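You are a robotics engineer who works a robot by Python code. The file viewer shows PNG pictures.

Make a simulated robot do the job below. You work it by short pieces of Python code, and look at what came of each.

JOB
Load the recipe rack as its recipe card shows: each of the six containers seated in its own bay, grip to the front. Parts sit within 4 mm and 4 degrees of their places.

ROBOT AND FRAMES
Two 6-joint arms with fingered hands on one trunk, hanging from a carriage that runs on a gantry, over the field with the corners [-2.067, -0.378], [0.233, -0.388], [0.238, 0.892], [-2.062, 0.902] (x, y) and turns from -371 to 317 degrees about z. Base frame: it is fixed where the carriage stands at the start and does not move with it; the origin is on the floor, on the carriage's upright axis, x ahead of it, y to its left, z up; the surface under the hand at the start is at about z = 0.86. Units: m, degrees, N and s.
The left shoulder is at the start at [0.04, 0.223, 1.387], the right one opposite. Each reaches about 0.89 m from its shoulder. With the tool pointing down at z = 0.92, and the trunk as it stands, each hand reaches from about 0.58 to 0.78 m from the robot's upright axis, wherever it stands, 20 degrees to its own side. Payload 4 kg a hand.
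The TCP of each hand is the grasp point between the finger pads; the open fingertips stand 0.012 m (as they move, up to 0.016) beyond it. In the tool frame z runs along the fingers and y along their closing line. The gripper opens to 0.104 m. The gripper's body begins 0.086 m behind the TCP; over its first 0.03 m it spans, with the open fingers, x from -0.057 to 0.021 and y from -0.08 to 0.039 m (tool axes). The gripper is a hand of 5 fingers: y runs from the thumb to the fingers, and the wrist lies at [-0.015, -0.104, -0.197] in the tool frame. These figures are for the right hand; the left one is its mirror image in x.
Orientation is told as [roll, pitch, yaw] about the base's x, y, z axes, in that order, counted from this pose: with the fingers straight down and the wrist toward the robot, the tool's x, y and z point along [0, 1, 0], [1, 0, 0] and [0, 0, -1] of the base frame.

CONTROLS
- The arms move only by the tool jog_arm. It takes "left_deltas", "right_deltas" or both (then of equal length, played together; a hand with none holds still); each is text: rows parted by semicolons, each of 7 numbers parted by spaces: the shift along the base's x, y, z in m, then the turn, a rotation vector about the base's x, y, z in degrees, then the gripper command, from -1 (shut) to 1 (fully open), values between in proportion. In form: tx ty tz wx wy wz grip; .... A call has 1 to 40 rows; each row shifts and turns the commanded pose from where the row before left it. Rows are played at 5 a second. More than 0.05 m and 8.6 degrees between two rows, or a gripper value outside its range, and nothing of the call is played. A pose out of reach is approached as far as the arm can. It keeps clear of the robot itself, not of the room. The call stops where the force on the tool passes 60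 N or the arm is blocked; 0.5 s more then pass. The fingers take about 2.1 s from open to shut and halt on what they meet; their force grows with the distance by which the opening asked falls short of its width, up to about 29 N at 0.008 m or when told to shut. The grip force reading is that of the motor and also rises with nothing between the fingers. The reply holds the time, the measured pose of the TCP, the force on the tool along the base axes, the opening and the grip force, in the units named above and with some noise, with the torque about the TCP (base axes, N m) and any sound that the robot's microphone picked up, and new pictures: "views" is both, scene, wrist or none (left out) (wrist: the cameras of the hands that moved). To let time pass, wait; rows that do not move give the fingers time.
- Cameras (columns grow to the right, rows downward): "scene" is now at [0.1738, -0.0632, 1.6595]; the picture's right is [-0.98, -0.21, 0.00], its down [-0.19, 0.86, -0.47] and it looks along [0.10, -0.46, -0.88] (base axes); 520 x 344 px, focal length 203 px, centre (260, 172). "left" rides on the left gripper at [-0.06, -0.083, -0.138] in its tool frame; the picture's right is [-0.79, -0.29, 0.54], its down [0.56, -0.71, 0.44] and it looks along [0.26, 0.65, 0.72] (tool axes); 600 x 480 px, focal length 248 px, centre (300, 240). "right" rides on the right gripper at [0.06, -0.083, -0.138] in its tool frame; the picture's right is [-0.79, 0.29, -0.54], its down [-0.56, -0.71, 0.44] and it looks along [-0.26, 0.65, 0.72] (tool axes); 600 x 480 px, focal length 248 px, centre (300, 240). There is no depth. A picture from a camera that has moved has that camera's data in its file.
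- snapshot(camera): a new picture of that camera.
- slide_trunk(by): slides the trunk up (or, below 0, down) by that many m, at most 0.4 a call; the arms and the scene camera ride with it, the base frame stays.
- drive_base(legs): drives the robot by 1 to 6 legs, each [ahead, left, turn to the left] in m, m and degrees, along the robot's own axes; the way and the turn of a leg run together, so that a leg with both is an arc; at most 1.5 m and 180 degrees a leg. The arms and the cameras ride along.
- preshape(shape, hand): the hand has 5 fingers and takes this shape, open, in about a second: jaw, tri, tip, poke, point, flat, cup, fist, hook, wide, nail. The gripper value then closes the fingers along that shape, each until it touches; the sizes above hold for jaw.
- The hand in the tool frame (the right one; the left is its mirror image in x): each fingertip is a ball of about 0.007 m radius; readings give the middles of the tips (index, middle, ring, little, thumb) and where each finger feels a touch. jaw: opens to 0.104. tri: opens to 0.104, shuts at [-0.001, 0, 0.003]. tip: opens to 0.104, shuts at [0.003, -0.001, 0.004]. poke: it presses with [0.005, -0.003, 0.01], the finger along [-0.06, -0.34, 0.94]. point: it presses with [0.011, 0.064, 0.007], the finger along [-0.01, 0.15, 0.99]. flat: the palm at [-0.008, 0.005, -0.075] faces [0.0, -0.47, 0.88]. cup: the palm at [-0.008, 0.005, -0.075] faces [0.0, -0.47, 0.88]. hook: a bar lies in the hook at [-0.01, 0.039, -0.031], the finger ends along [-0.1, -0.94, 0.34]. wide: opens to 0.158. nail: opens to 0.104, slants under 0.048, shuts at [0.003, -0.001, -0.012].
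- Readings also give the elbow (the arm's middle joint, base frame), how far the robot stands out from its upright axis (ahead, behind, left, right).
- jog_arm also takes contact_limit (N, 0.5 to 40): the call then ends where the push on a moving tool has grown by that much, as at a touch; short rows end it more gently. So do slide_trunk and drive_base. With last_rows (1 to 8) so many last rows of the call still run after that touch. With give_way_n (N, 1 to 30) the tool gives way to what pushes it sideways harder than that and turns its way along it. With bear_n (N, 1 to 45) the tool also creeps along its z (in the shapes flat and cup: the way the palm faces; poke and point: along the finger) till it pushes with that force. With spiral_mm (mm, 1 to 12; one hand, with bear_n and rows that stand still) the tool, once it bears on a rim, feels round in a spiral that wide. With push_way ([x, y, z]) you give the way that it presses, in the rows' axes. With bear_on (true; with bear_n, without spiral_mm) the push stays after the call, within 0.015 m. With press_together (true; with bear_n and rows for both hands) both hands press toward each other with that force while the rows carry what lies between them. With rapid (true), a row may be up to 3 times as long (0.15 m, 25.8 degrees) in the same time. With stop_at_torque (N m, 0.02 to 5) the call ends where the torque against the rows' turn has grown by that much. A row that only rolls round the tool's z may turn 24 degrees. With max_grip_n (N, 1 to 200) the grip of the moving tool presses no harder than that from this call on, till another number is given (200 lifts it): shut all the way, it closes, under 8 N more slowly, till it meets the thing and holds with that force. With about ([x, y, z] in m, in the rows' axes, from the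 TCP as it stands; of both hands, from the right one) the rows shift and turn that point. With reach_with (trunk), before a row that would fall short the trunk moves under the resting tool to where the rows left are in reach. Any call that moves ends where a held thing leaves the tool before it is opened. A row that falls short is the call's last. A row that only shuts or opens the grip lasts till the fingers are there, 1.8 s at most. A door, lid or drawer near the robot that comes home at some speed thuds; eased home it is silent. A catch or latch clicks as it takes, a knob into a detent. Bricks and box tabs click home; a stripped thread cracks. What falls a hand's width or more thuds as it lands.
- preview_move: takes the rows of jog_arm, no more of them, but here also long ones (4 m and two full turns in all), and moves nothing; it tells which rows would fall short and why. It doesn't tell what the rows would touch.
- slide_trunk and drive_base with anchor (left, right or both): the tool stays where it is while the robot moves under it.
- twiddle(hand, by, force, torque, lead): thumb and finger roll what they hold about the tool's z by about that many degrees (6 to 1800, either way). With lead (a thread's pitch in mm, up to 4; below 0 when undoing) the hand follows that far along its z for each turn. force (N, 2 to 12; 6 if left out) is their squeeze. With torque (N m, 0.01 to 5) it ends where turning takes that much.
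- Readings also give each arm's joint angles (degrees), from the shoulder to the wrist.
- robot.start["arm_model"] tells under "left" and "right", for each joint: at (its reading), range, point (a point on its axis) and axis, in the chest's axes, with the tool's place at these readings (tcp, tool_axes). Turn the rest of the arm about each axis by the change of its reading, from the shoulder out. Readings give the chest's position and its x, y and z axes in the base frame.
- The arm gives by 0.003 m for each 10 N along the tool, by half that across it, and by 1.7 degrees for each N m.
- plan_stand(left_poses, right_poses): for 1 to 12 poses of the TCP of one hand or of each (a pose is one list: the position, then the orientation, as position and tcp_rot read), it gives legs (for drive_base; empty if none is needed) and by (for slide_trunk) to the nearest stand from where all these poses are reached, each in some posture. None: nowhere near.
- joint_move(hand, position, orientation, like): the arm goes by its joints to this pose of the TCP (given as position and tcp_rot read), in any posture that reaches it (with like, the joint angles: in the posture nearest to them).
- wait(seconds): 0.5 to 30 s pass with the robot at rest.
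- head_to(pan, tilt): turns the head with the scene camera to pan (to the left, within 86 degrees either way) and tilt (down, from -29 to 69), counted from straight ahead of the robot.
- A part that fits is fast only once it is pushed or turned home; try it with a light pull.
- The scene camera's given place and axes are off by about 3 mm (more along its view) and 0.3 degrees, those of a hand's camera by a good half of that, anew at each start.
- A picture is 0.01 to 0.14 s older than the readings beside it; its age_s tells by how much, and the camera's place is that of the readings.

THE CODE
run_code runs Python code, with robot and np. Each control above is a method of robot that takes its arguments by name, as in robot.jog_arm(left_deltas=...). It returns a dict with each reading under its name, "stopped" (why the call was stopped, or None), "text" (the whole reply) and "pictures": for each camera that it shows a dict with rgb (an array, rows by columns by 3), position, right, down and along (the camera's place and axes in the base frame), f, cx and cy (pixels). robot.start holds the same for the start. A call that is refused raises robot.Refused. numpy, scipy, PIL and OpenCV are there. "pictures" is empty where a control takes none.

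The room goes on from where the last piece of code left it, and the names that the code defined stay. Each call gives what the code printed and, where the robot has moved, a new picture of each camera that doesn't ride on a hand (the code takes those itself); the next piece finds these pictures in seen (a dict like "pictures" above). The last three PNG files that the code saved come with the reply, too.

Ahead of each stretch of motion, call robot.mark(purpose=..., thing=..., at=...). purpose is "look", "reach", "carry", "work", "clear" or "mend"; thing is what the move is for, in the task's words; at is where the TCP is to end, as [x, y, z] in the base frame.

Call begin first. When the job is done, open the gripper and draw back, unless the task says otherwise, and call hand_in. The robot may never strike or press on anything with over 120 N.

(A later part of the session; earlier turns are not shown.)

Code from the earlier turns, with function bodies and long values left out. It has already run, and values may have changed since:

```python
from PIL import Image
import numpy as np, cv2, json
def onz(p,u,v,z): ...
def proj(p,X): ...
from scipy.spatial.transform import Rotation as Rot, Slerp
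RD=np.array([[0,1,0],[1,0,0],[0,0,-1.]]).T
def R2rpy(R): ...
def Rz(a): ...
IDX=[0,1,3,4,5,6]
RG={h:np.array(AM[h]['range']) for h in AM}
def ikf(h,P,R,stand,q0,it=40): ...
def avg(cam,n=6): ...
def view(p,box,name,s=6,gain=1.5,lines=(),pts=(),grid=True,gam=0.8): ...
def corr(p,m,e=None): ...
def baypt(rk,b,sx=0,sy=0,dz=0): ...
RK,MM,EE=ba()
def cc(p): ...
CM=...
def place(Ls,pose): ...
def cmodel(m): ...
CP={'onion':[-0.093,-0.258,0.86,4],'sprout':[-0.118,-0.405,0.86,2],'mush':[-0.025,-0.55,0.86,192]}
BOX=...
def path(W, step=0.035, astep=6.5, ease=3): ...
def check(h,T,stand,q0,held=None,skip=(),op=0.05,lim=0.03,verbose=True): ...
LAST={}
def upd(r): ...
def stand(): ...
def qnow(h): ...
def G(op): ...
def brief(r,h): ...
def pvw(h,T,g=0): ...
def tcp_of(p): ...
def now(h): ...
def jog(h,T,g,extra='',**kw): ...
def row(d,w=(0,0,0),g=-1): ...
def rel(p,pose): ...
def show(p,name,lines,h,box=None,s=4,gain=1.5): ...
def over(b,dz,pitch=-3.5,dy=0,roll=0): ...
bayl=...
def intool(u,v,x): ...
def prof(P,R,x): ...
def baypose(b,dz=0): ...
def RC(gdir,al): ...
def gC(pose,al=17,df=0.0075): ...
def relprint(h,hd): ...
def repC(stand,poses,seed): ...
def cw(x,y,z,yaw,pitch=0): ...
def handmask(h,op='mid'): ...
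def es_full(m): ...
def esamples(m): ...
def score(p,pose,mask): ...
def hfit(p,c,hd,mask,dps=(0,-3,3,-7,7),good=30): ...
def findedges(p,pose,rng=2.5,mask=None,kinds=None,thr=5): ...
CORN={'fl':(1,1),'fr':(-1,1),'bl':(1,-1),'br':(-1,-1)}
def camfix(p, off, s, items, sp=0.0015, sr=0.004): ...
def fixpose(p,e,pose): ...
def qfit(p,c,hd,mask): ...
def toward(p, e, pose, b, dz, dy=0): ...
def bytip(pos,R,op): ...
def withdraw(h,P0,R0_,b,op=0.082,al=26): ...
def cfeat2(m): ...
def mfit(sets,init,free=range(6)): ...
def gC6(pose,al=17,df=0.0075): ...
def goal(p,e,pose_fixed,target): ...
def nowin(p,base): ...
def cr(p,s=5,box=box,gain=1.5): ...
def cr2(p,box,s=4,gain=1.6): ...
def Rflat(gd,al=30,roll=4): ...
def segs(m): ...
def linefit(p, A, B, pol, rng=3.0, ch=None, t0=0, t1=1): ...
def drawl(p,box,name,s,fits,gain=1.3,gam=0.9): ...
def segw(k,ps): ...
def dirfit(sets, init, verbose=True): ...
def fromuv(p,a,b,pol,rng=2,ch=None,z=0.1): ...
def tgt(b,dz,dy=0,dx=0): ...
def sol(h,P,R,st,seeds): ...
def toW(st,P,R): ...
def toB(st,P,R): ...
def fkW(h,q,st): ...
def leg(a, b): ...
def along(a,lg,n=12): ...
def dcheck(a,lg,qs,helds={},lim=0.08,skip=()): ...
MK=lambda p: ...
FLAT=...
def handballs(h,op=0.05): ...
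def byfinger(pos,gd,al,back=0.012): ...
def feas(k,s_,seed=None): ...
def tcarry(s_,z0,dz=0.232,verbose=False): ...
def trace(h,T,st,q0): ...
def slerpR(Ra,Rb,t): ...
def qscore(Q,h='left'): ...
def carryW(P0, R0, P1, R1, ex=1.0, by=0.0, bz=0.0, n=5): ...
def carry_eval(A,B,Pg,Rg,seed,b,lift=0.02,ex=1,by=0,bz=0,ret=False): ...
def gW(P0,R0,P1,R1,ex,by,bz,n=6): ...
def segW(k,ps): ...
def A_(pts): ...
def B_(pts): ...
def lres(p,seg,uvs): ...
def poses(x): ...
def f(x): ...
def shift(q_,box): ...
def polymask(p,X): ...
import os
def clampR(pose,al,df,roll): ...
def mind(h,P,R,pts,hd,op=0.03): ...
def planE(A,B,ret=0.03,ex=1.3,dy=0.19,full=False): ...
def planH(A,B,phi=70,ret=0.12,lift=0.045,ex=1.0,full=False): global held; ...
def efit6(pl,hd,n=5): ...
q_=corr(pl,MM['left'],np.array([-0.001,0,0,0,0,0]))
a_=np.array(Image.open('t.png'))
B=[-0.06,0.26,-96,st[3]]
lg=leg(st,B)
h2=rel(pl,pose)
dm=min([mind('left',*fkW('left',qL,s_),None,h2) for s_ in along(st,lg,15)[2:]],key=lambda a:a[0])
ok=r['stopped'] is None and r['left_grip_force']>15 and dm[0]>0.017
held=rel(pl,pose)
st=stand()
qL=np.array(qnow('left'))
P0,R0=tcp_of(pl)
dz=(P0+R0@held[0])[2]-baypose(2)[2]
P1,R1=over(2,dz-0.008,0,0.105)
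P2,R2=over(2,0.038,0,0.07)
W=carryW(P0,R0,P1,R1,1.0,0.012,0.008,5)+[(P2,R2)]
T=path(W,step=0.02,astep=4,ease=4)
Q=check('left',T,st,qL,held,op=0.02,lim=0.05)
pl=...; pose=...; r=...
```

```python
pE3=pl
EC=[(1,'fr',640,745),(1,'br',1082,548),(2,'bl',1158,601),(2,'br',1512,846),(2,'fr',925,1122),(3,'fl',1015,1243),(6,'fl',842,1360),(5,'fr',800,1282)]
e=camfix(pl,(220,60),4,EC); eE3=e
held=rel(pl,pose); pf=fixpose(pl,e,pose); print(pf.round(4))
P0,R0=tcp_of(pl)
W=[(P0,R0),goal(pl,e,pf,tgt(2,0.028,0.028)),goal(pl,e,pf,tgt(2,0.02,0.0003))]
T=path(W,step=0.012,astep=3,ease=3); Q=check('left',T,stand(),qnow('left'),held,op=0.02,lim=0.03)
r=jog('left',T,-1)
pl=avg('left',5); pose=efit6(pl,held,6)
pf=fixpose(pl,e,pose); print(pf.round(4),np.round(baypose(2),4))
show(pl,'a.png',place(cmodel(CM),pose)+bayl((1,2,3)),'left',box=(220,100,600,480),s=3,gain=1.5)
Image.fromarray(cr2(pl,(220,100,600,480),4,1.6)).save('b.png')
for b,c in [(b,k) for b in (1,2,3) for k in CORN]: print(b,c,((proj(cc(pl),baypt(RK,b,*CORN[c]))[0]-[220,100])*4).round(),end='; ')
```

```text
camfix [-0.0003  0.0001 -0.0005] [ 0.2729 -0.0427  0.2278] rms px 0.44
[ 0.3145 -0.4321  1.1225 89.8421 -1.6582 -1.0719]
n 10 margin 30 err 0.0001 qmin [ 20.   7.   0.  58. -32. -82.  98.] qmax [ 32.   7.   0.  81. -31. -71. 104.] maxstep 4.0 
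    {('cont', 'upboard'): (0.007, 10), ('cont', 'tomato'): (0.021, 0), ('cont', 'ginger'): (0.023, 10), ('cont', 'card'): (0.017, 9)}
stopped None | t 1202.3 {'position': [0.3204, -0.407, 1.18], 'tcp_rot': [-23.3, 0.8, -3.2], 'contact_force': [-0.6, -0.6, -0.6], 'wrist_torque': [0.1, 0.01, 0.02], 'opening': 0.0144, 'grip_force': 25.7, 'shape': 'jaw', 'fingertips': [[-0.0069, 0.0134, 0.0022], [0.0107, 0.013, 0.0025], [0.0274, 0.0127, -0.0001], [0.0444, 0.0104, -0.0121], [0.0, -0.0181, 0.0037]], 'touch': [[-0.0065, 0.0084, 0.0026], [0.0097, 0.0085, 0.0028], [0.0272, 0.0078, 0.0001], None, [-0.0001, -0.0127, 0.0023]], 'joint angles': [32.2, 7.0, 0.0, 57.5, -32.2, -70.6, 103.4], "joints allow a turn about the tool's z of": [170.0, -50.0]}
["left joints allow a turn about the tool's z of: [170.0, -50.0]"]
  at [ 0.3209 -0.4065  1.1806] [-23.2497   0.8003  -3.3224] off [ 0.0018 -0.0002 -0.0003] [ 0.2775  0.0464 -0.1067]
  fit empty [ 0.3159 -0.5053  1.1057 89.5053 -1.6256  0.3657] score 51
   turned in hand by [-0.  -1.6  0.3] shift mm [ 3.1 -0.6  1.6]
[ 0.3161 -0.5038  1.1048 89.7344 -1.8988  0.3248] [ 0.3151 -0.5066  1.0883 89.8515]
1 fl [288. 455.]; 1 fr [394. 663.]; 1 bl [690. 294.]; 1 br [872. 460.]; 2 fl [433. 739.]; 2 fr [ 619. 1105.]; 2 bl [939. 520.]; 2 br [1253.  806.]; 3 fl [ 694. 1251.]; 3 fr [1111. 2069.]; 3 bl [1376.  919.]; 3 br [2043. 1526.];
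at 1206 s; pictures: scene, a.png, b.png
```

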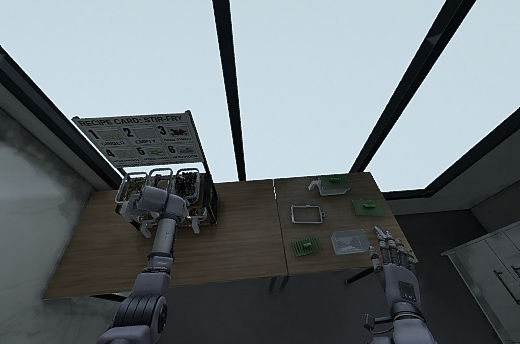

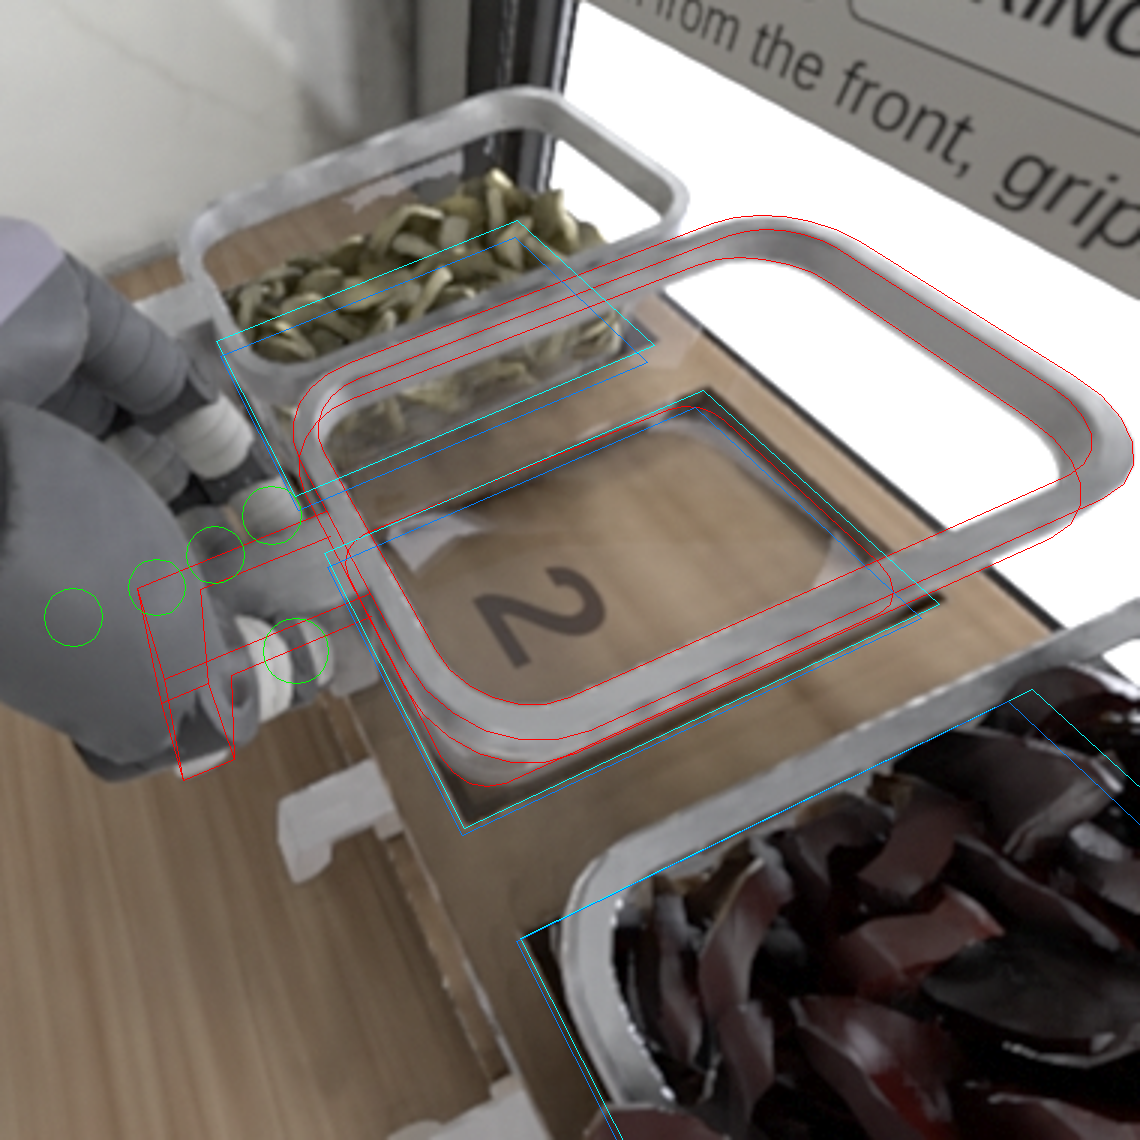

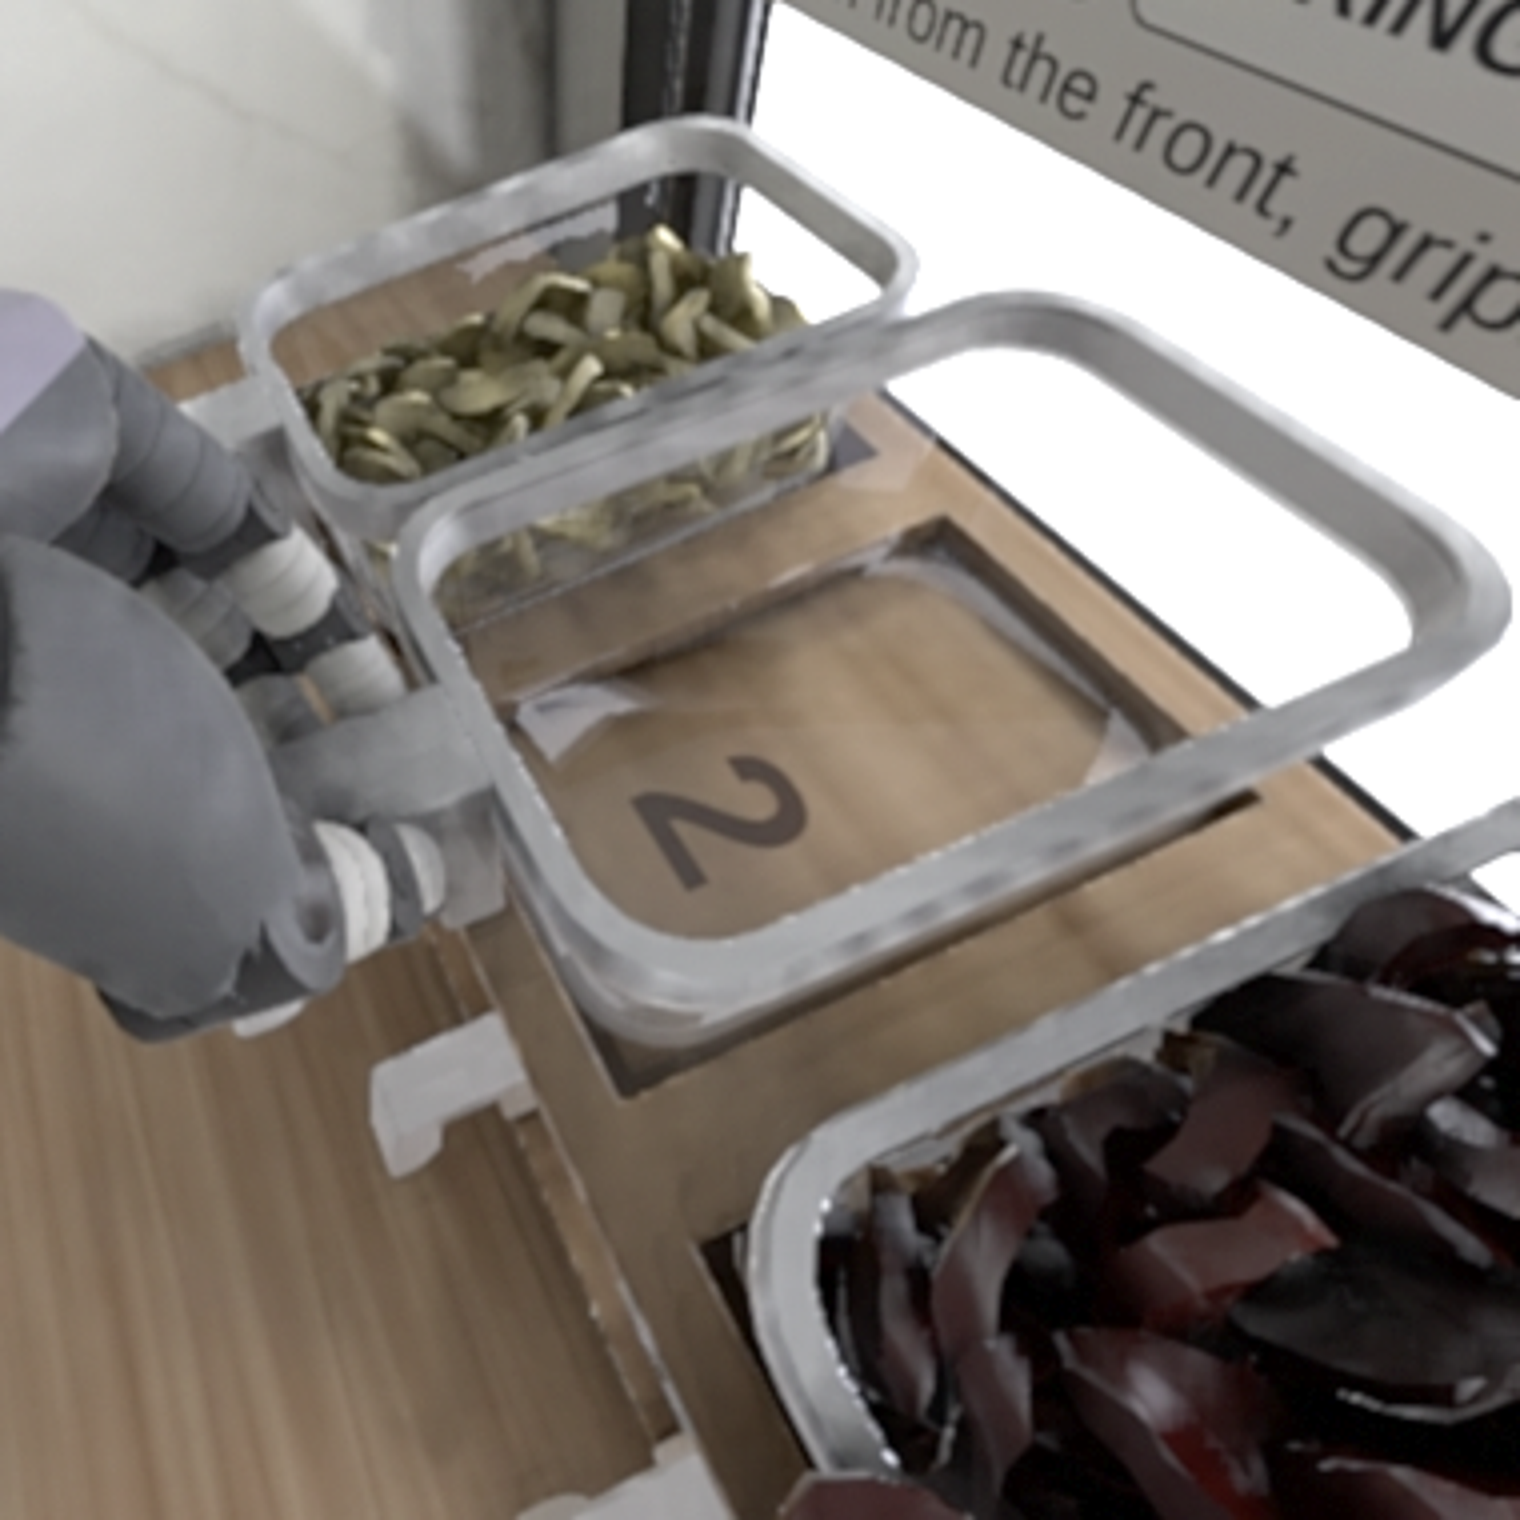

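```python
pE4=pl
EC4=[(1,'br',880,454),(2,'bl',944,514),(2,'br',1263,797),(2,'fr',622,1101),(3,'fl',694,1243)]
e=camfix(pl,(220,100),4,EC4); eE4=e
held=rel(pl,pose); pf=fixpose(pl,e,pose); print(pf.round(4))
P0,R0=tcp_of(pl); bp=baypose(2)
def tg2(dz,pitch=0.4): return [bp[0],bp[1]-0.0003,bp[2]+dz,bp[3],pitch,0]
W=[(P0,R0),goal(pl,e,pf,tg2(0.0158)),goal(pl,e,pf,tg2(0.010)),goal(pl,e,pf,tg2(-0.0015))]
T=path(W,step=0.0028,astep=1,ease=1); print(len(T),T[-1][0])
r=jog('left',T,-1,contact_limit=3)
pl=avg('left',4); pose=efit6(pl,held,6)
pf=fixpose(pl,e,pose); print(pf.round(4),np.round(baypose(2),4))
show(pl,'a.png',place(cmodel(CM),pose)+bayl((1,2,3)),'left',box=(220,100,600,480),s=3,gain=1.5)
```

```text
camfix [-0.0007 -0.0001 -0.0015] [0.2189 0.0019 0.2074] rms px 0.48
[ 0.3155 -0.5042  1.1038 89.7126 -1.8445  0.3691]
11 [ 0.3198 -0.4062  1.1598]
stopped None | t 1212.8 {'position': [0.3198, -0.4076, 1.1594], 'tcp_rot': [-25.6, 0.5, -3.1], 'contact_force': [0.2, 0.3, -0.2], 'wrist_torque': [0.11, -0.01, 0.0], 'opening': 0.0144, 'grip_force': 26.3, 'shape': 'jaw', 'fingertips': [[-0.0069, 0.0134, 0.0022], [0.0107, 0.013, 0.0025], [0.0274, 0.0127, -0.0001], [0.0444, 0.0104, -0.0121], [0.0007, -0.0176, 0.0029]], 'touch': [[-0.0066, 0.0091, 0.0031], [0.0099, 0.0091, 0.0038], [0.0268, 0.0076, 0.0002], None, [0.0003, -0.0127, 0.0023]], 'joint angles': [30.7, 6.7, 0.0, 55.2, -34.2, -65.8, 107.4], "joints allow a turn about the tool's z of": [170.0, -50.0]}
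["left joints allow a turn about the tool's z of: [170.0, -50.0]"]
  at [ 0.3184 -0.4062  1.1609] [-25.5227   0.464   -3.1766] off [-0.0014  0.      0.0011] [-0.046   0.156   0.0364]
  fit empty [ 0.3142 -0.5075  1.0897 89.6842  0.247  -0.1014] score 54
   turned in hand by [ 0.  -0.4 -0.3] shift mm [0.7 0.4 0.1]
[ 0.3139 -0.5065  1.0877 89.8916  0.0281 -0.0987] [ 0.3151 -0.5066  1.0883 89.8515]
at 1216 s; pictures: scene, a.png
```

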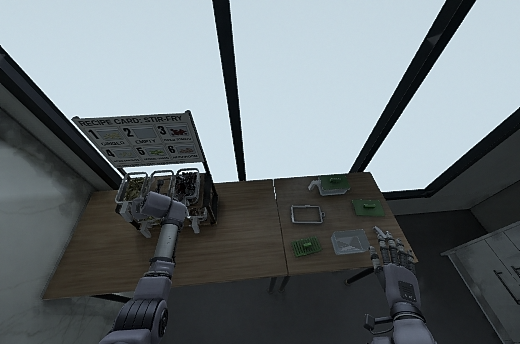

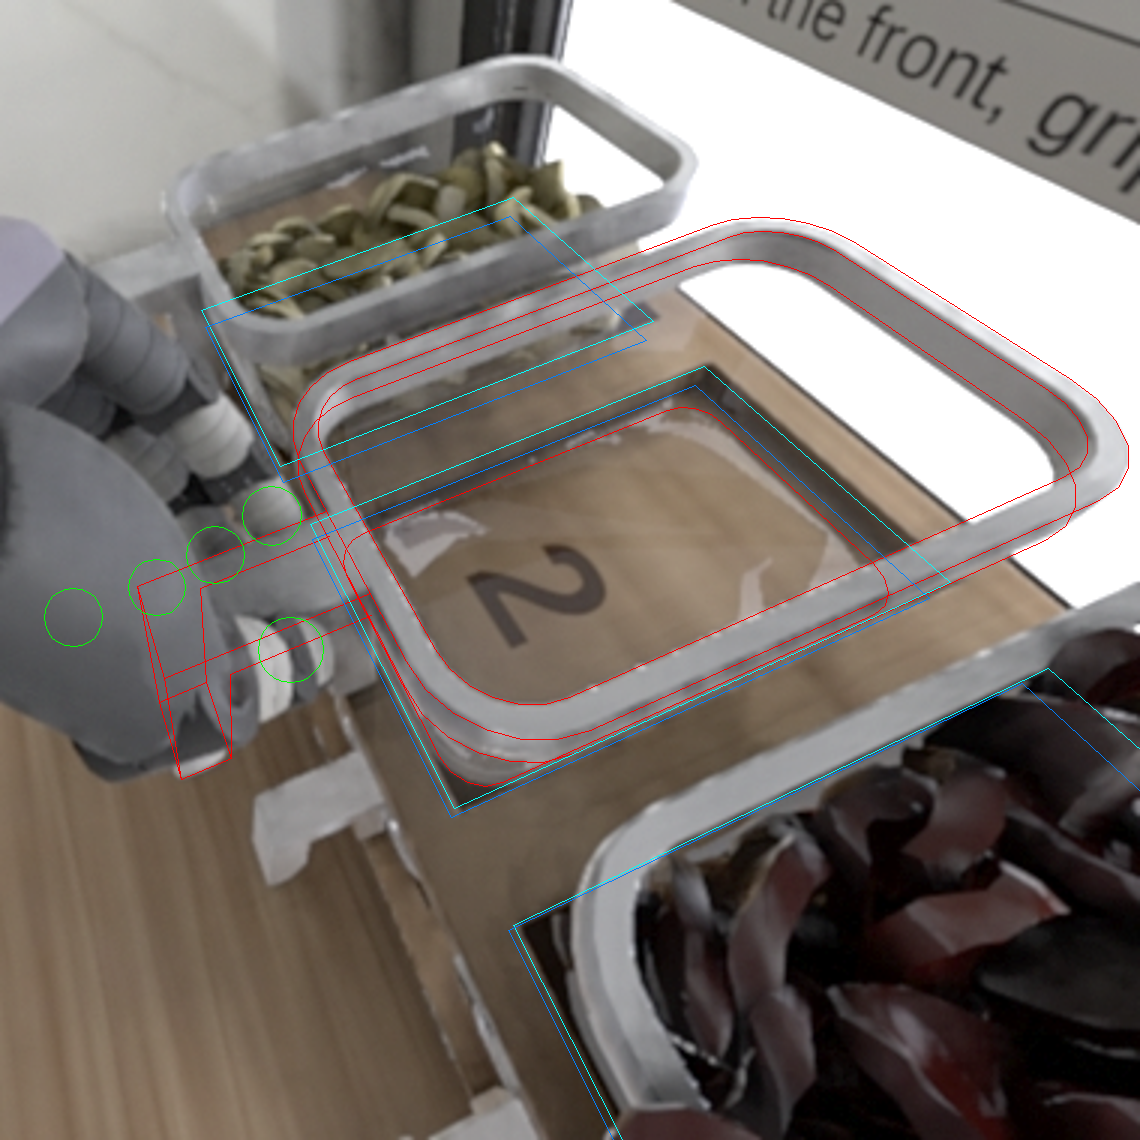

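```python
held=rel(pl,pose)
r=upd(robot.jog_arm(left_deltas='; '.join([row([0.0003,0,-0.0007])]+[row([0,0,0])]*2),contact_limit=4)); brief(r,'left')
robot.mark(purpose='clear',thing='empty container',at=[0.32,-0.40,1.195])
r=upd(robot.jog_arm(left_deltas='; '.join([row([0,0,0],(0,0,0),G(0.042))]*3))); brief(r,'left')
pl=avg('left',8); pose=efit6(pl,held,6); pE5=pl
pf=fixpose(pl,e,pose); print(pf.round(4),np.round(baypose(2),4)); CP['empty']=list(baypose(2))
show(pl,'a.png',place(cmodel(CM),pose)+bayl((2,3))+place(cmodel(CM),baypose(3)),'left',box=(220,100,600,480),s=3,gain=1.5)
```

```text
stopped None | t 1221.4 {'position': [0.3199, -0.4078, 1.1592], 'tcp_rot': [-25.6, 0.5, -3.2], 'contact_force': [0.5, 0.0, -1.0], 'mean force': [-0.07, 0.05, -0.93], 'wrist_torque': [0.05, 0.01, 0.04], 'opening': 0.0142, 'grip_force': 26.1, 'shape': 'jaw', 'fingertips': [[-0.0069, 0.0134, 0.0022], [0.0107, 0.013, 0.0025], [0.0274, 0.0127, -0.0001], [0.0444, 0.0104, -0.0121], [-0.0006, -0.0184, 0.0027]], 'touch': [[-0.0067, 0.009, 0.0025], [0.0098, 0.0083, 0.0034], [0.0264, 0.0084, -0.0002], None, [-0.0001, -0.0135, 0.0025]], 'joint angles': [30.8, 6.7, 0.0, 55.0, -34.2, -65.8, 107.4], "joints allow a turn about the tool's z of": [170.0, -50.0]}
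["left joints allow a turn about the tool's z of: [170.0, -50.0]"]
stopped None | t 1223.5 {'position': [0.3206, -0.4082, 1.161], 'tcp_rot': [-25.7, 0.5, -3.2], 'contact_force': [-0.7, 0.7, -0.4], 'mean force': [-0.01, 0.08, -0.24], 'wrist_torque': [0.0, -0.01, 0.03], 'opening': 0.0417, 'grip_force': 0.1, 'shape': 'jaw', 'fingertips': [[-0.0088, 0.0279, 0.0042], [0.0099, 0.0286, 0.0043], [0.0277, 0.027, -0.0005], [0.0488, 0.0275, -0.0118], [0.0004, -0.0298, 0.0032]], 'joint angles': [30.8, 6.7, 0.0, 55.0, -34.2, -65.6, 107.6], "joints allow a turn about the tool's z of": [170.0, -50.0]}
["left joints allow a turn about the tool's z of: [170.0, -50.0]"]
  fit empty [ 0.3155 -0.5084  1.09   89.8863  0.1632 -0.2386] score 53
   turned in hand by [ 0.3 -0.2 -0.1] shift mm [0.3 0.2 0.1]
[ 0.3152 -0.5074  1.088  90.0937 -0.0557 -0.2366] [ 0.3151 -0.5066  1.0883 89.8515]
at 1229 s; pictures: scene, a.png
```

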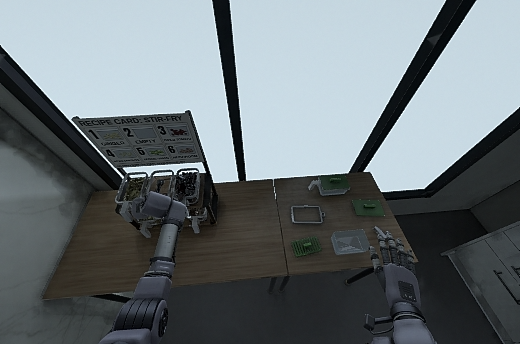

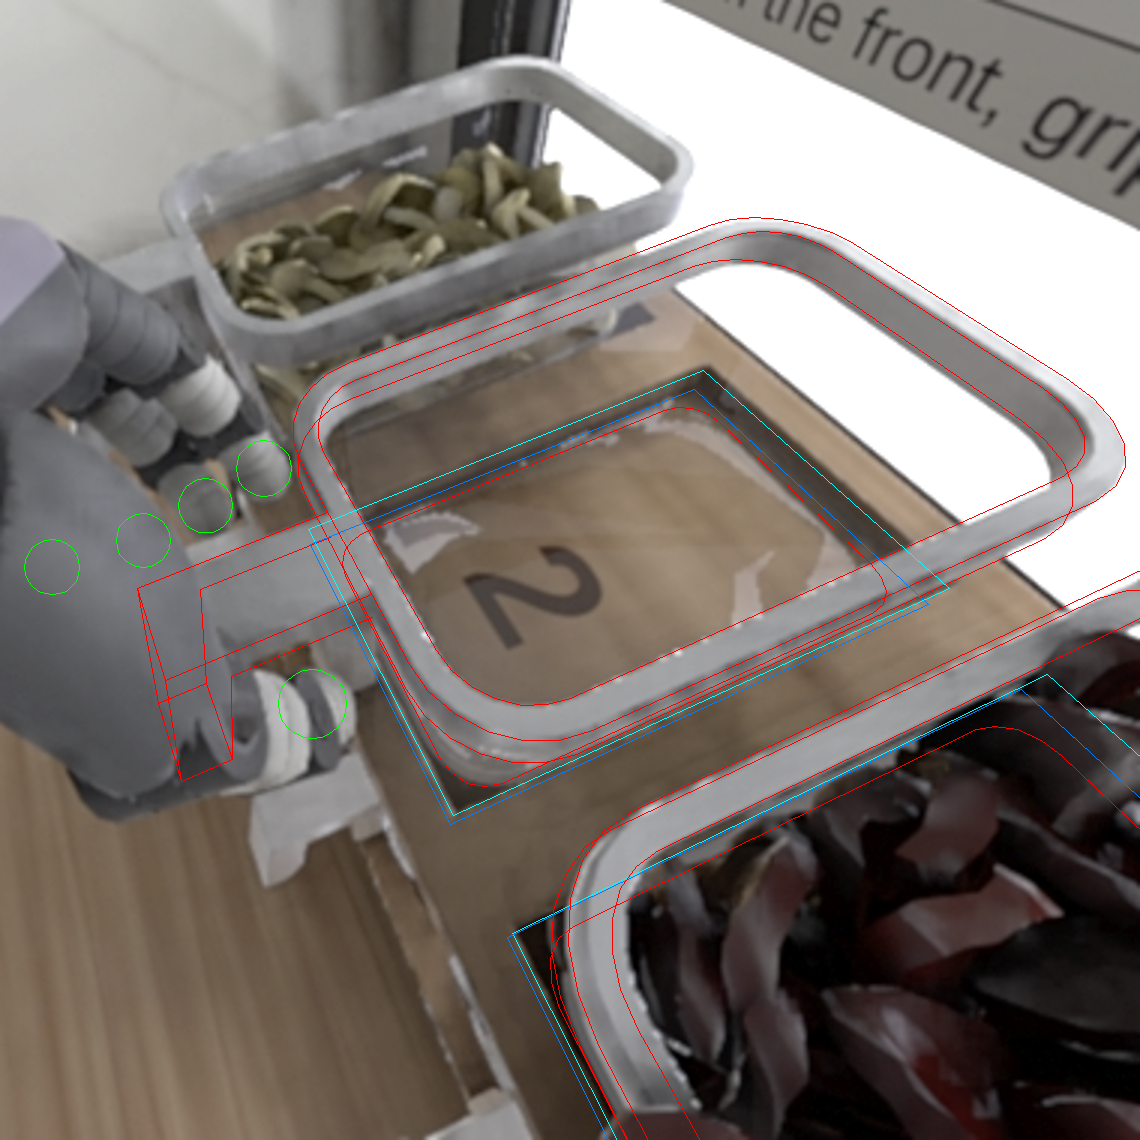

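```python
import inspect
pL=avg('left',6); pS=avg('scene',4)
print(now('left')[0],R2rpy(now('left')[1]),stand(),qnow('left'),qnow('right'),LAST['left_fingertips'])
view(cc(pL),(0,0,600,480),'a.png',2,1.4)
view(pS,(0,0,520,344),'b.png',2,1.2)
print(BOX,CP,FLAT,CM)
```

```text
[ 0.3195 -0.4072  1.1614] [-25.6115   0.4363  -3.2988] [-0.0589, 0.2715, -95.50307293783432, 1.6229] [30.8, 6.7, 0.0, 55.0, -34.2, -65.6, 107.6] [-33.3, 14.4, 0.0, 133.6, -23.0, -43.4, 39.3] [[-0.0088, 0.0279, 0.0042], [0.0099, 0.0286, 0.0043], [0.0277, 0.027, -0.0005], [0.0488, 0.0275, -0.0118], [0.0004, -0.0298, 0.0032]]
{'table': ([-0.89, -0.72, 0.0], [0.87, -0.145, 0.86]), 'wall': ([0.876, -1, 0], [1.2, 1.5, 3]), 'window': ([-2, -1.0, 0], [1, -0.728, 3]), 'lowboard': ([0.103, -0.61, 0.86], [0.527, -0.416, 0.911]), 'upboard': ([0.103, -0.61, 1.08], [0.527, -0.416, 1.102]), 'postR': ([0.106, -0.442, 0.86], [0.126, -0.422, 1.08]), 'postL': ([0.504, -0.442, 0.86], [0.524, -0.422, 1.08]), 'postRb': ([0.104, -0.613, 0.86], [0.124, -0.593, 1.52]), 'postLb': ([0.504, -0.613, 0.86], [0.524, -0.593, 1.52]), 'card': ([0.11, -0.61, 1.2], [0.52, -0.588, 1.53]), 'greenbox': ([-0.6, -0.68, 0.86], [-0.36, -0.5, 0.975]), 'parts': ([-0.8, -0.52, 0.86], [-0.25, -0.19, 0.905])} {'sprout': [0.4317, -0.5068, 0.9005, 88.8], 'onion': [np.float64(0.31507850071273924), np.float64(-0.5065982755866539), np.float64(0.8985830830498922), np.float64(89.85153591582166)], 'mush': [np.float64(0.1984550376534905), np.float64(-0.5062960816984634), np.float64(0.8985830830498922), np.float64(89.85153591582166)], 'tomato': [np.float64(0.1984550376534905), np.float64(-0.5062960816984634), np.float64(1.0882918469758838), np.float64(89.85153591582166)], 'ginger': [np.float64(0.431701963771988), np.float64(-0.5069004694748445), np.float64(1.0882918469758838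), np.float64(89.85153591582166)], 'empty': [np.float64(0.31507850071273924), np.float64(-0.5065982755866539), np.float64(1.0882918469758838), np.float64(89.85153591582166)]} [[ 0.015   0.0965 -0.0254]
 [-0.01    0.1056 -0.0187]
 [-0.0352  0.0973 -0.0239]
 [-0.0587  0.0759 -0.0363]
 [ 0.0405  0.0562 -0.0469]] {'L': np.float64(0.1624637717676797), 'W': np.float64(0.10345280264732096), 'r': np.float64(0.02424306502619288), 'H': np.float64(0.07426080131332052), 'rt': np.float64(0.015155962037711223), 'rw': np.float64(0.006386748673600155), 'hl': np.float64(0.04679253723553966), 'hw': np.float64(0.02259870858276063), 'ht': 0.0115, 'pt': 0.0148, 'sl': 0.011, 'pb': 0.009, 'bl': 0.142, 'bw': 0.084, 'dh': 0.0}
at 1239 s; pictures: a.png, b.png
```

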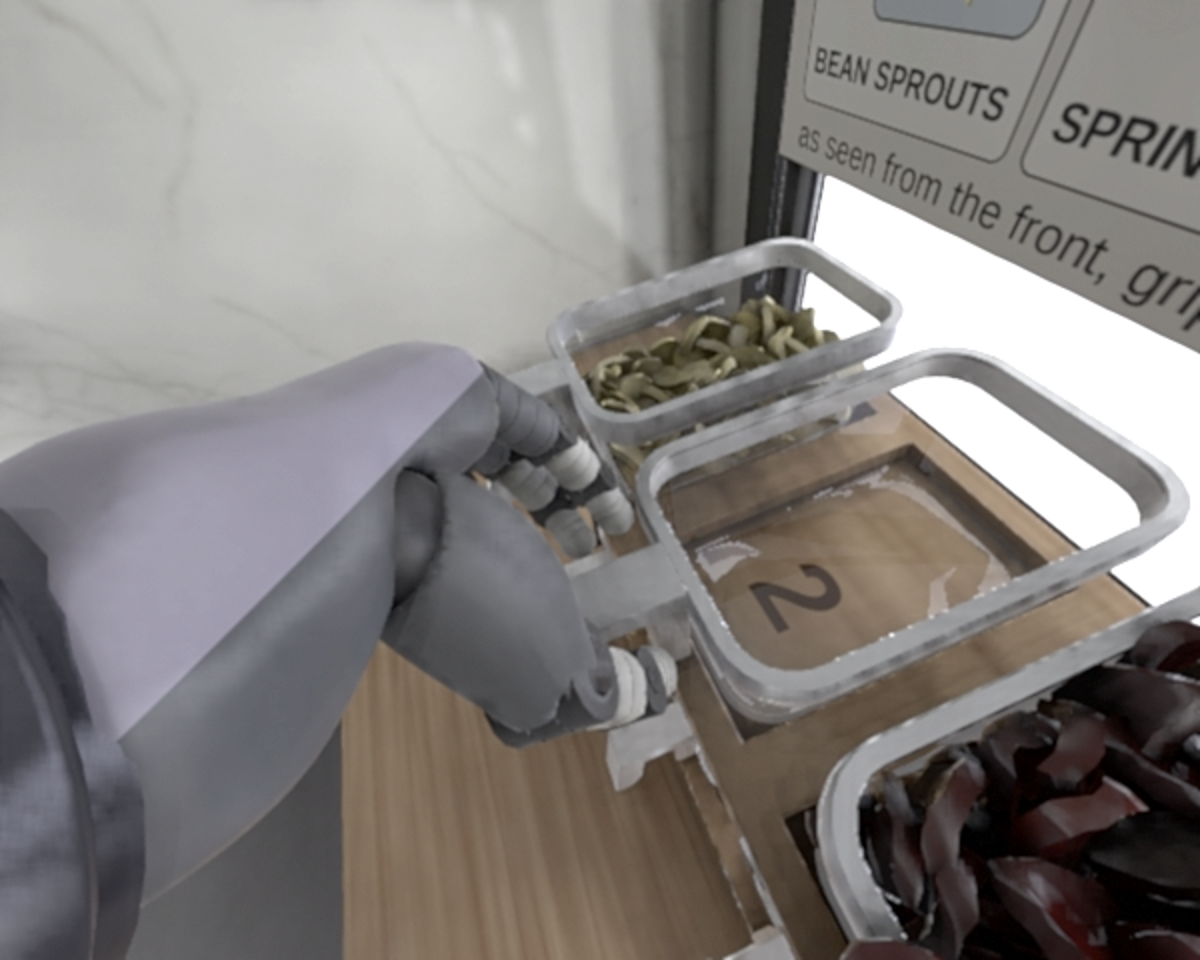

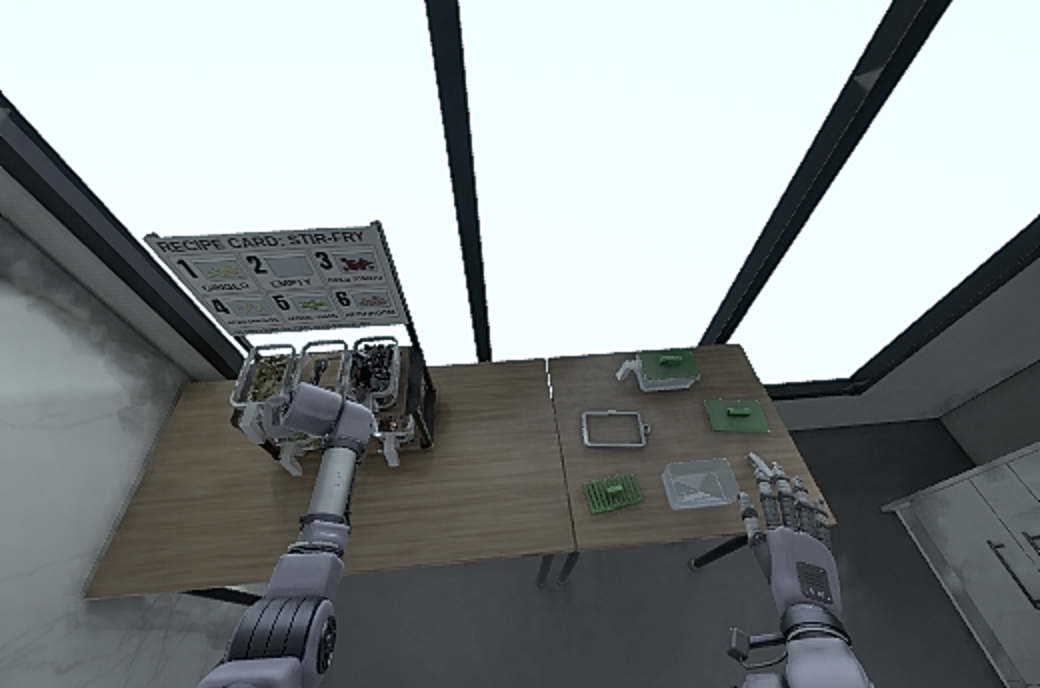

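```python
h='left'; st=stand(); P0,R0=now(h); q0=qnow(h)
print(RG[h],IDX)
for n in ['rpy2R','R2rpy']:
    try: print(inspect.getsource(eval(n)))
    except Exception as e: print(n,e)
tipsS=np.array([[-0.006,0.007,0.004],[0.01,0.007,0.004],[0.026,0.008,0],[0.045,0.009,-0.012],[0,-0.008,0.003]])
for roll in (-15,-8,-3,3):
  for yaw in (-3,-20,-40):
    R=Rot.from_euler('xyz',[roll,0,yaw],degrees=True).as_matrix()@np.array([[0,1,0],[1,0,0],[0,0,-1.]]).T
    out=[]
    for P in ([0.21,-0.385,1.20],[0.21,-0.39,1.175],[0.207,-0.44,1.175]):
        q,e,pts,m=ikf(h,P,R,st,q0); out.append((q.round().astype(int).tolist(),round(e,4)))
    print(roll,yaw,out[0],out[2],(tipsS@R.T)[:,2].round(4))
```

```text
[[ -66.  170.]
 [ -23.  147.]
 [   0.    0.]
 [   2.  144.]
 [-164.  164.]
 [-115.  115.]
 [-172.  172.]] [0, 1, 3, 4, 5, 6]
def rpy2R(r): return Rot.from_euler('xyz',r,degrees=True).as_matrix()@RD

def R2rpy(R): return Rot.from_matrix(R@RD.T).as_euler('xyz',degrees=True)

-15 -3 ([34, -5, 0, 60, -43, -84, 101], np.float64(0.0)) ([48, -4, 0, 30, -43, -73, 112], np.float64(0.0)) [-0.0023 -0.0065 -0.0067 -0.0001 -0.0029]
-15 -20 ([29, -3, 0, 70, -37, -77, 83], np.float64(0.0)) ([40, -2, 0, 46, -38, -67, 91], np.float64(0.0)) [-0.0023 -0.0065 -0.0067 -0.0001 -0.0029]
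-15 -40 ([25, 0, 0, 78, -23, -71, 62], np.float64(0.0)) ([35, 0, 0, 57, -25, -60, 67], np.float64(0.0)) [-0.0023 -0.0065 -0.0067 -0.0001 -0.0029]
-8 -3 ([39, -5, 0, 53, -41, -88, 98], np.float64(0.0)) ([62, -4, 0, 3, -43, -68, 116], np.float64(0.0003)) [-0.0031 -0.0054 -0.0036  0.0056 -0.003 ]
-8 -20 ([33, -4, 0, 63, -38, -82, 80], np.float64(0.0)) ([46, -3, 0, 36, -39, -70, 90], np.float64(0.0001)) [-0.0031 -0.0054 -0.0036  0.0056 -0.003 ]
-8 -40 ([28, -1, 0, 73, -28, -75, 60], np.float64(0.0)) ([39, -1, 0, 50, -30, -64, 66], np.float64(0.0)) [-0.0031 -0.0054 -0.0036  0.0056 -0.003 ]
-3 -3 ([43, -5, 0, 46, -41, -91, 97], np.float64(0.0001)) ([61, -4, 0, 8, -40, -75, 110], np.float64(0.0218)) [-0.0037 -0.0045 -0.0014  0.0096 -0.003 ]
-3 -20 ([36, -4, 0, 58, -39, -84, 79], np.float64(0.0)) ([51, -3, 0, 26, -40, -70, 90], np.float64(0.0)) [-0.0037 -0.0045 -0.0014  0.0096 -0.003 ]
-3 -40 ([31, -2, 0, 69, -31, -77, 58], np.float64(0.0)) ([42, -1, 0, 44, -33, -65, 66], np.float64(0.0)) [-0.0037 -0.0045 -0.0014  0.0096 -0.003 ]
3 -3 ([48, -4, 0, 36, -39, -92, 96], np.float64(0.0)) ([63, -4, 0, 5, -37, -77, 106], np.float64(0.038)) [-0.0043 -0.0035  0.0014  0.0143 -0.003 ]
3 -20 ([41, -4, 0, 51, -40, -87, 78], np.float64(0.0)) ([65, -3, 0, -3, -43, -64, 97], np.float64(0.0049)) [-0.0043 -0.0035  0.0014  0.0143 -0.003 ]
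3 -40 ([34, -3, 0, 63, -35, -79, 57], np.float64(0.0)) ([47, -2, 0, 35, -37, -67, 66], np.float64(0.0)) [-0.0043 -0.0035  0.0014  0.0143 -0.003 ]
at 1244 s; pictures: none, as the robot has not moved
```

```python
h='left'; st=stand(); P0,R0=now(h); q0=qnow(h)
def Ryaw(yaw,roll,al):
    return Rz(yaw)@Rot.from_euler('xy',[roll,-al],degrees=True).as_matrix()@RD
R1=Ryaw(-72,-2,0)
print((tipsS@R1.T).round(4))
P1=np.array([0.212,-0.372,1.200])
W=[(P0,R0),(P0+[0,0.004,0.036],R0),(np.array([0.275,-0.385,1.213]),slerpR(R0,R1,0.45)),(P1,R1)]
T=path(W,step=0.022,astep=7,ease=2)
Q=check(h,T,st,q0,op=0.042,lim=0.02); print(qscore(Q))
for P in ([0.21,-0.39,1.175],[0.207,-0.445,1.175]): print(ikf(h,P,R1,st,Q[-1])[0].round())
for i,(P,R) in enumerate(T): print(i,P.round(3),R2rpy(R).round())
pvw(h,T)
```

```text
[[-0.0037 -0.0086 -0.0038]
 [ 0.0115 -0.0036 -0.0043]
 [ 0.0272  0.0004 -0.0009]
 [ 0.046   0.0055  0.0104]
 [-0.0026  0.0076 -0.003 ]]
n 15 margin 27 err 0.0001 qmin [ 24.   4.   0.  55. -34. -73.  24.] qmax [ 31.   7.   0.  83.  -9. -66. 107.] maxstep 8.0 
    {('hand', 'empty'): (0.0, 0)}
15.559849916521182
[ 27.   3.   0.  74. -10. -66.  25.]
[ 38.   3.   0.  55. -11. -58.  26.]
0 [ 0.32  -0.407  1.161] [-26.   0.  -3.]
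1 [ 0.32  -0.407  1.168] [-26.   0.  -3.]
2 [ 0.32  -0.406  1.182] [-26.   0.  -3.]
3 [ 0.318 -0.401  1.201] [-25.   0.  -4.]
4 [ 0.31  -0.397  1.207] [-23.  -1. -10.]
5 [ 0.301 -0.393  1.21 ] [-21.  -2. -16.]
6 [ 0.292 -0.39   1.211] [-19.  -3. -23.]
7 [ 0.283 -0.387  1.213] [-17.  -3. -29.]
8 [ 0.274 -0.385  1.213] [-15.  -3. -35.]
9 [ 0.264 -0.382  1.213] [-13.  -3. -41.]
10 [ 0.254 -0.379  1.212] [-10.  -3. -47.]
11 [ 0.243 -0.377  1.21 ] [ -8.  -3. -54.]
12 [ 0.233 -0.375  1.208] [ -6.  -2. -60.]
13 [ 0.223 -0.373  1.204] [ -4.  -1. -66.]
14 [ 0.216 -0.372  1.202] [ -3.  -0. -70.]
15 [ 0.212 -0.372  1.2  ] [ -2.  -0. -72.]
  PV: every row is in reach
at 1249 s; pictures: scene
```

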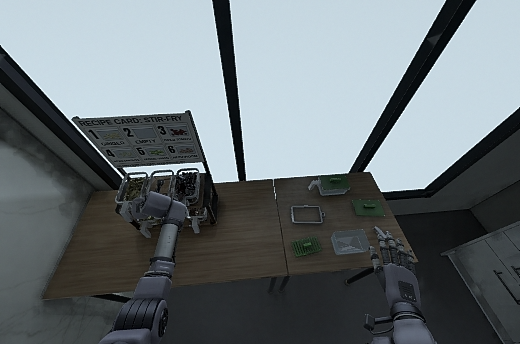

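```python
robot.mark(purpose='mend',thing='stray dried tomato piece on the rim of its container',at=[0.212,-0.372,1.2])
g=np.r_[[G(0.042)]*4,np.linspace(G(0.042),-0.96,5),[-0.96]*6]
r=jog(h,T,g)
pT=avg('left',6); pc=cc(pT)
Ls=place(cmodel(CM),CP['tomato'])
show(pT,'a.png',Ls,h,box=(200,130,600,480),s=3)
view(pc,(0,0,600,480),'b.png',2,1.4)
```

```text
stopped None | t 1253.1 {'position': [0.2121, -0.3711, 1.1979], 'tcp_rot': [-2.0, -0.2, -71.9], 'contact_force': [-0.8, 0.5, -0.1], 'wrist_torque': [-0.03, 0.01, 0.02], 'opening': 0.0028, 'grip_force': 0.0, 'shape': 'jaw', 'fingertips': [[-0.0068, 0.008, 0.0038], [0.0106, 0.0082, 0.0039], [0.0269, 0.0089, -0.0002], [0.0457, 0.0103, -0.0124], [0.0004, -0.0079, 0.0036]], 'joint angles': [24.4, 3.5, 0.0, 82.2, -9.6, -71.6, 24.0], "joints allow a turn about the tool's z of": [110.0, -100.0]}
["left joints allow a turn about the tool's z of: [110.0, -100.0]"]
  at [ 0.2118 -0.3704  1.1979] [ -1.9812  -0.3429 -71.8969] off [-0.0002  0.0016 -0.0021] [-0.3202 -0.1241  0.1032]
at 1257 s; pictures: scene, a.png, b.png
```

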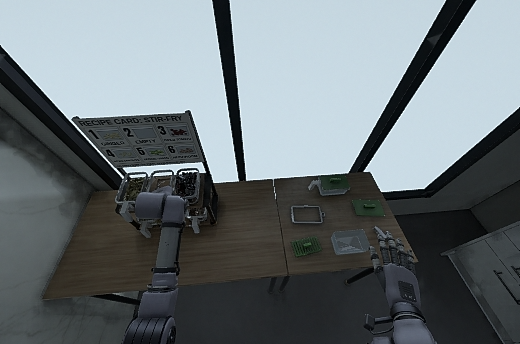

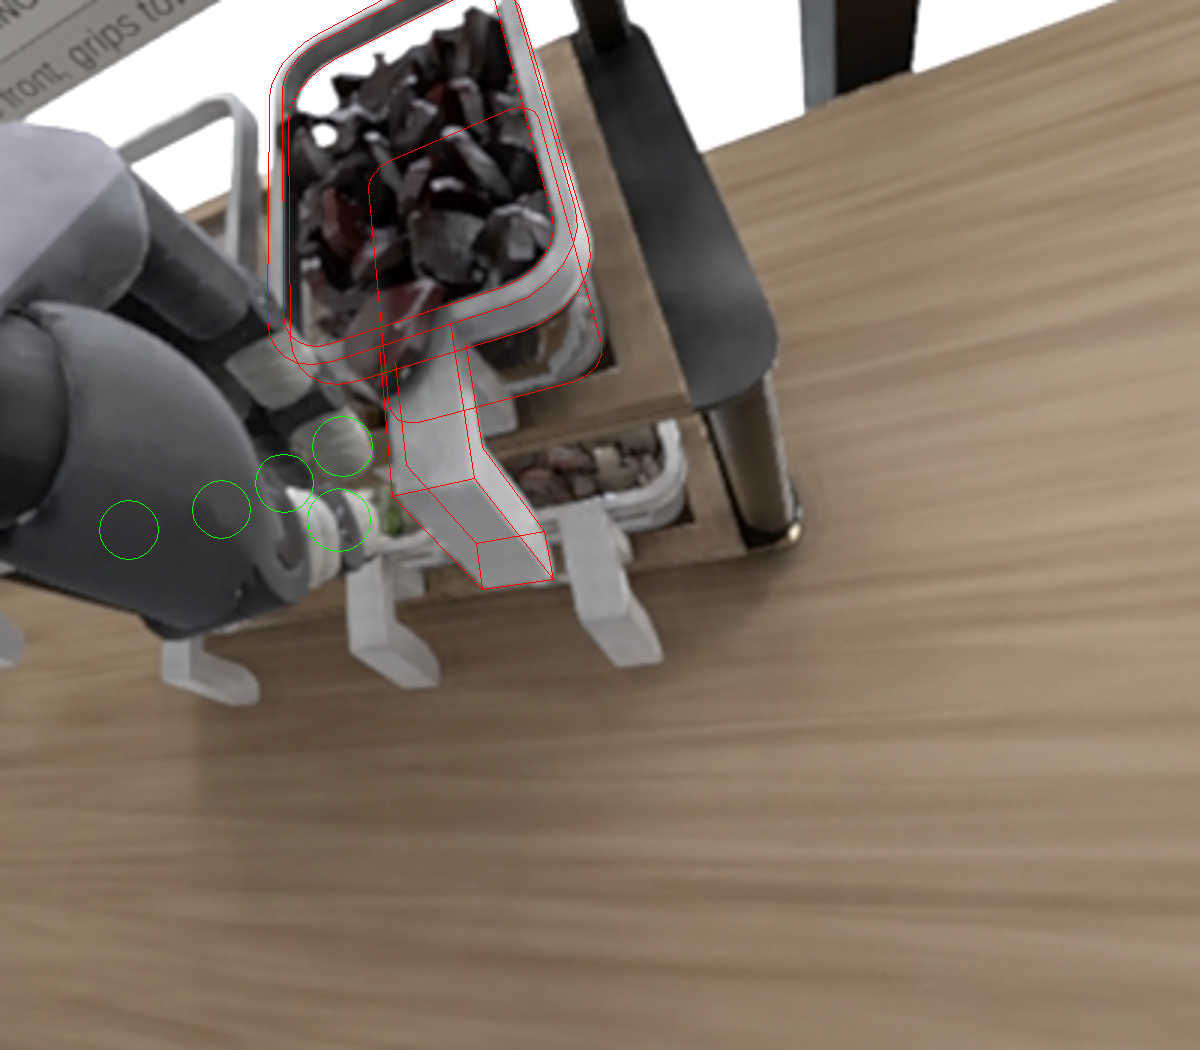

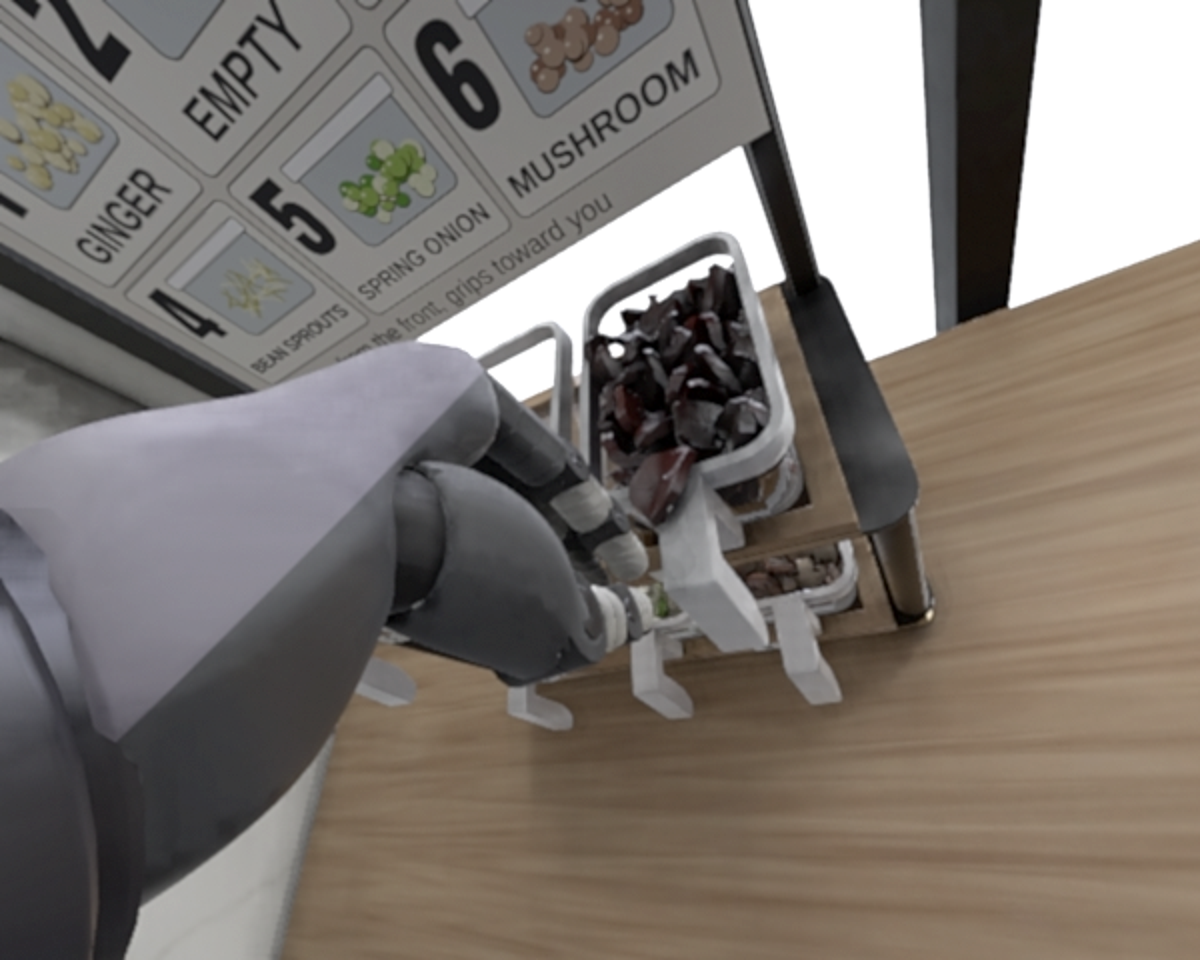

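```python
pc=cc(pT)
view(pc,(280,180,420,340),'a.png',8,1.5,bayl((3,)))
view(pc,(270,100,420,270),'b.png',7,1.5)
for u,v in [(347,225),(331,224),(316,240),(316,252),(327,264),(340,252),(331,243)]:
    print((u,v),onz(pc,u,v,1.165).round(4),onz(pc,u,v,1.170).round(4))
print(CORN)
```

```text
(347, 225) [ 0.1877 -0.4375  1.165 ] [ 0.1862 -0.4338  1.17  ]
(331, 224) [ 0.2026 -0.4446  1.165 ] [ 0.2006 -0.4406  1.17  ]
(316, 240) [ 0.2189 -0.4328  1.165 ] [ 0.2165 -0.4292  1.17  ]
(316, 252) [ 0.2197 -0.4202  1.165 ] [ 0.2172 -0.417   1.17  ]
(327, 264) [ 0.21   -0.4053  1.165 ] [ 0.2078 -0.4025  1.17  ]
(340, 252) [ 0.1972 -0.413   1.165 ] [ 0.1954 -0.41    1.17  ]
(331, 243) [ 0.2045 -0.4245  1.165 ] [ 0.2024 -0.4211  1.17  ]
{'fl': (1, 1), 'fr': (-1, 1), 'bl': (1, -1), 'br': (-1, -1)}
at 1257 s; pictures: a.png, b.png
```

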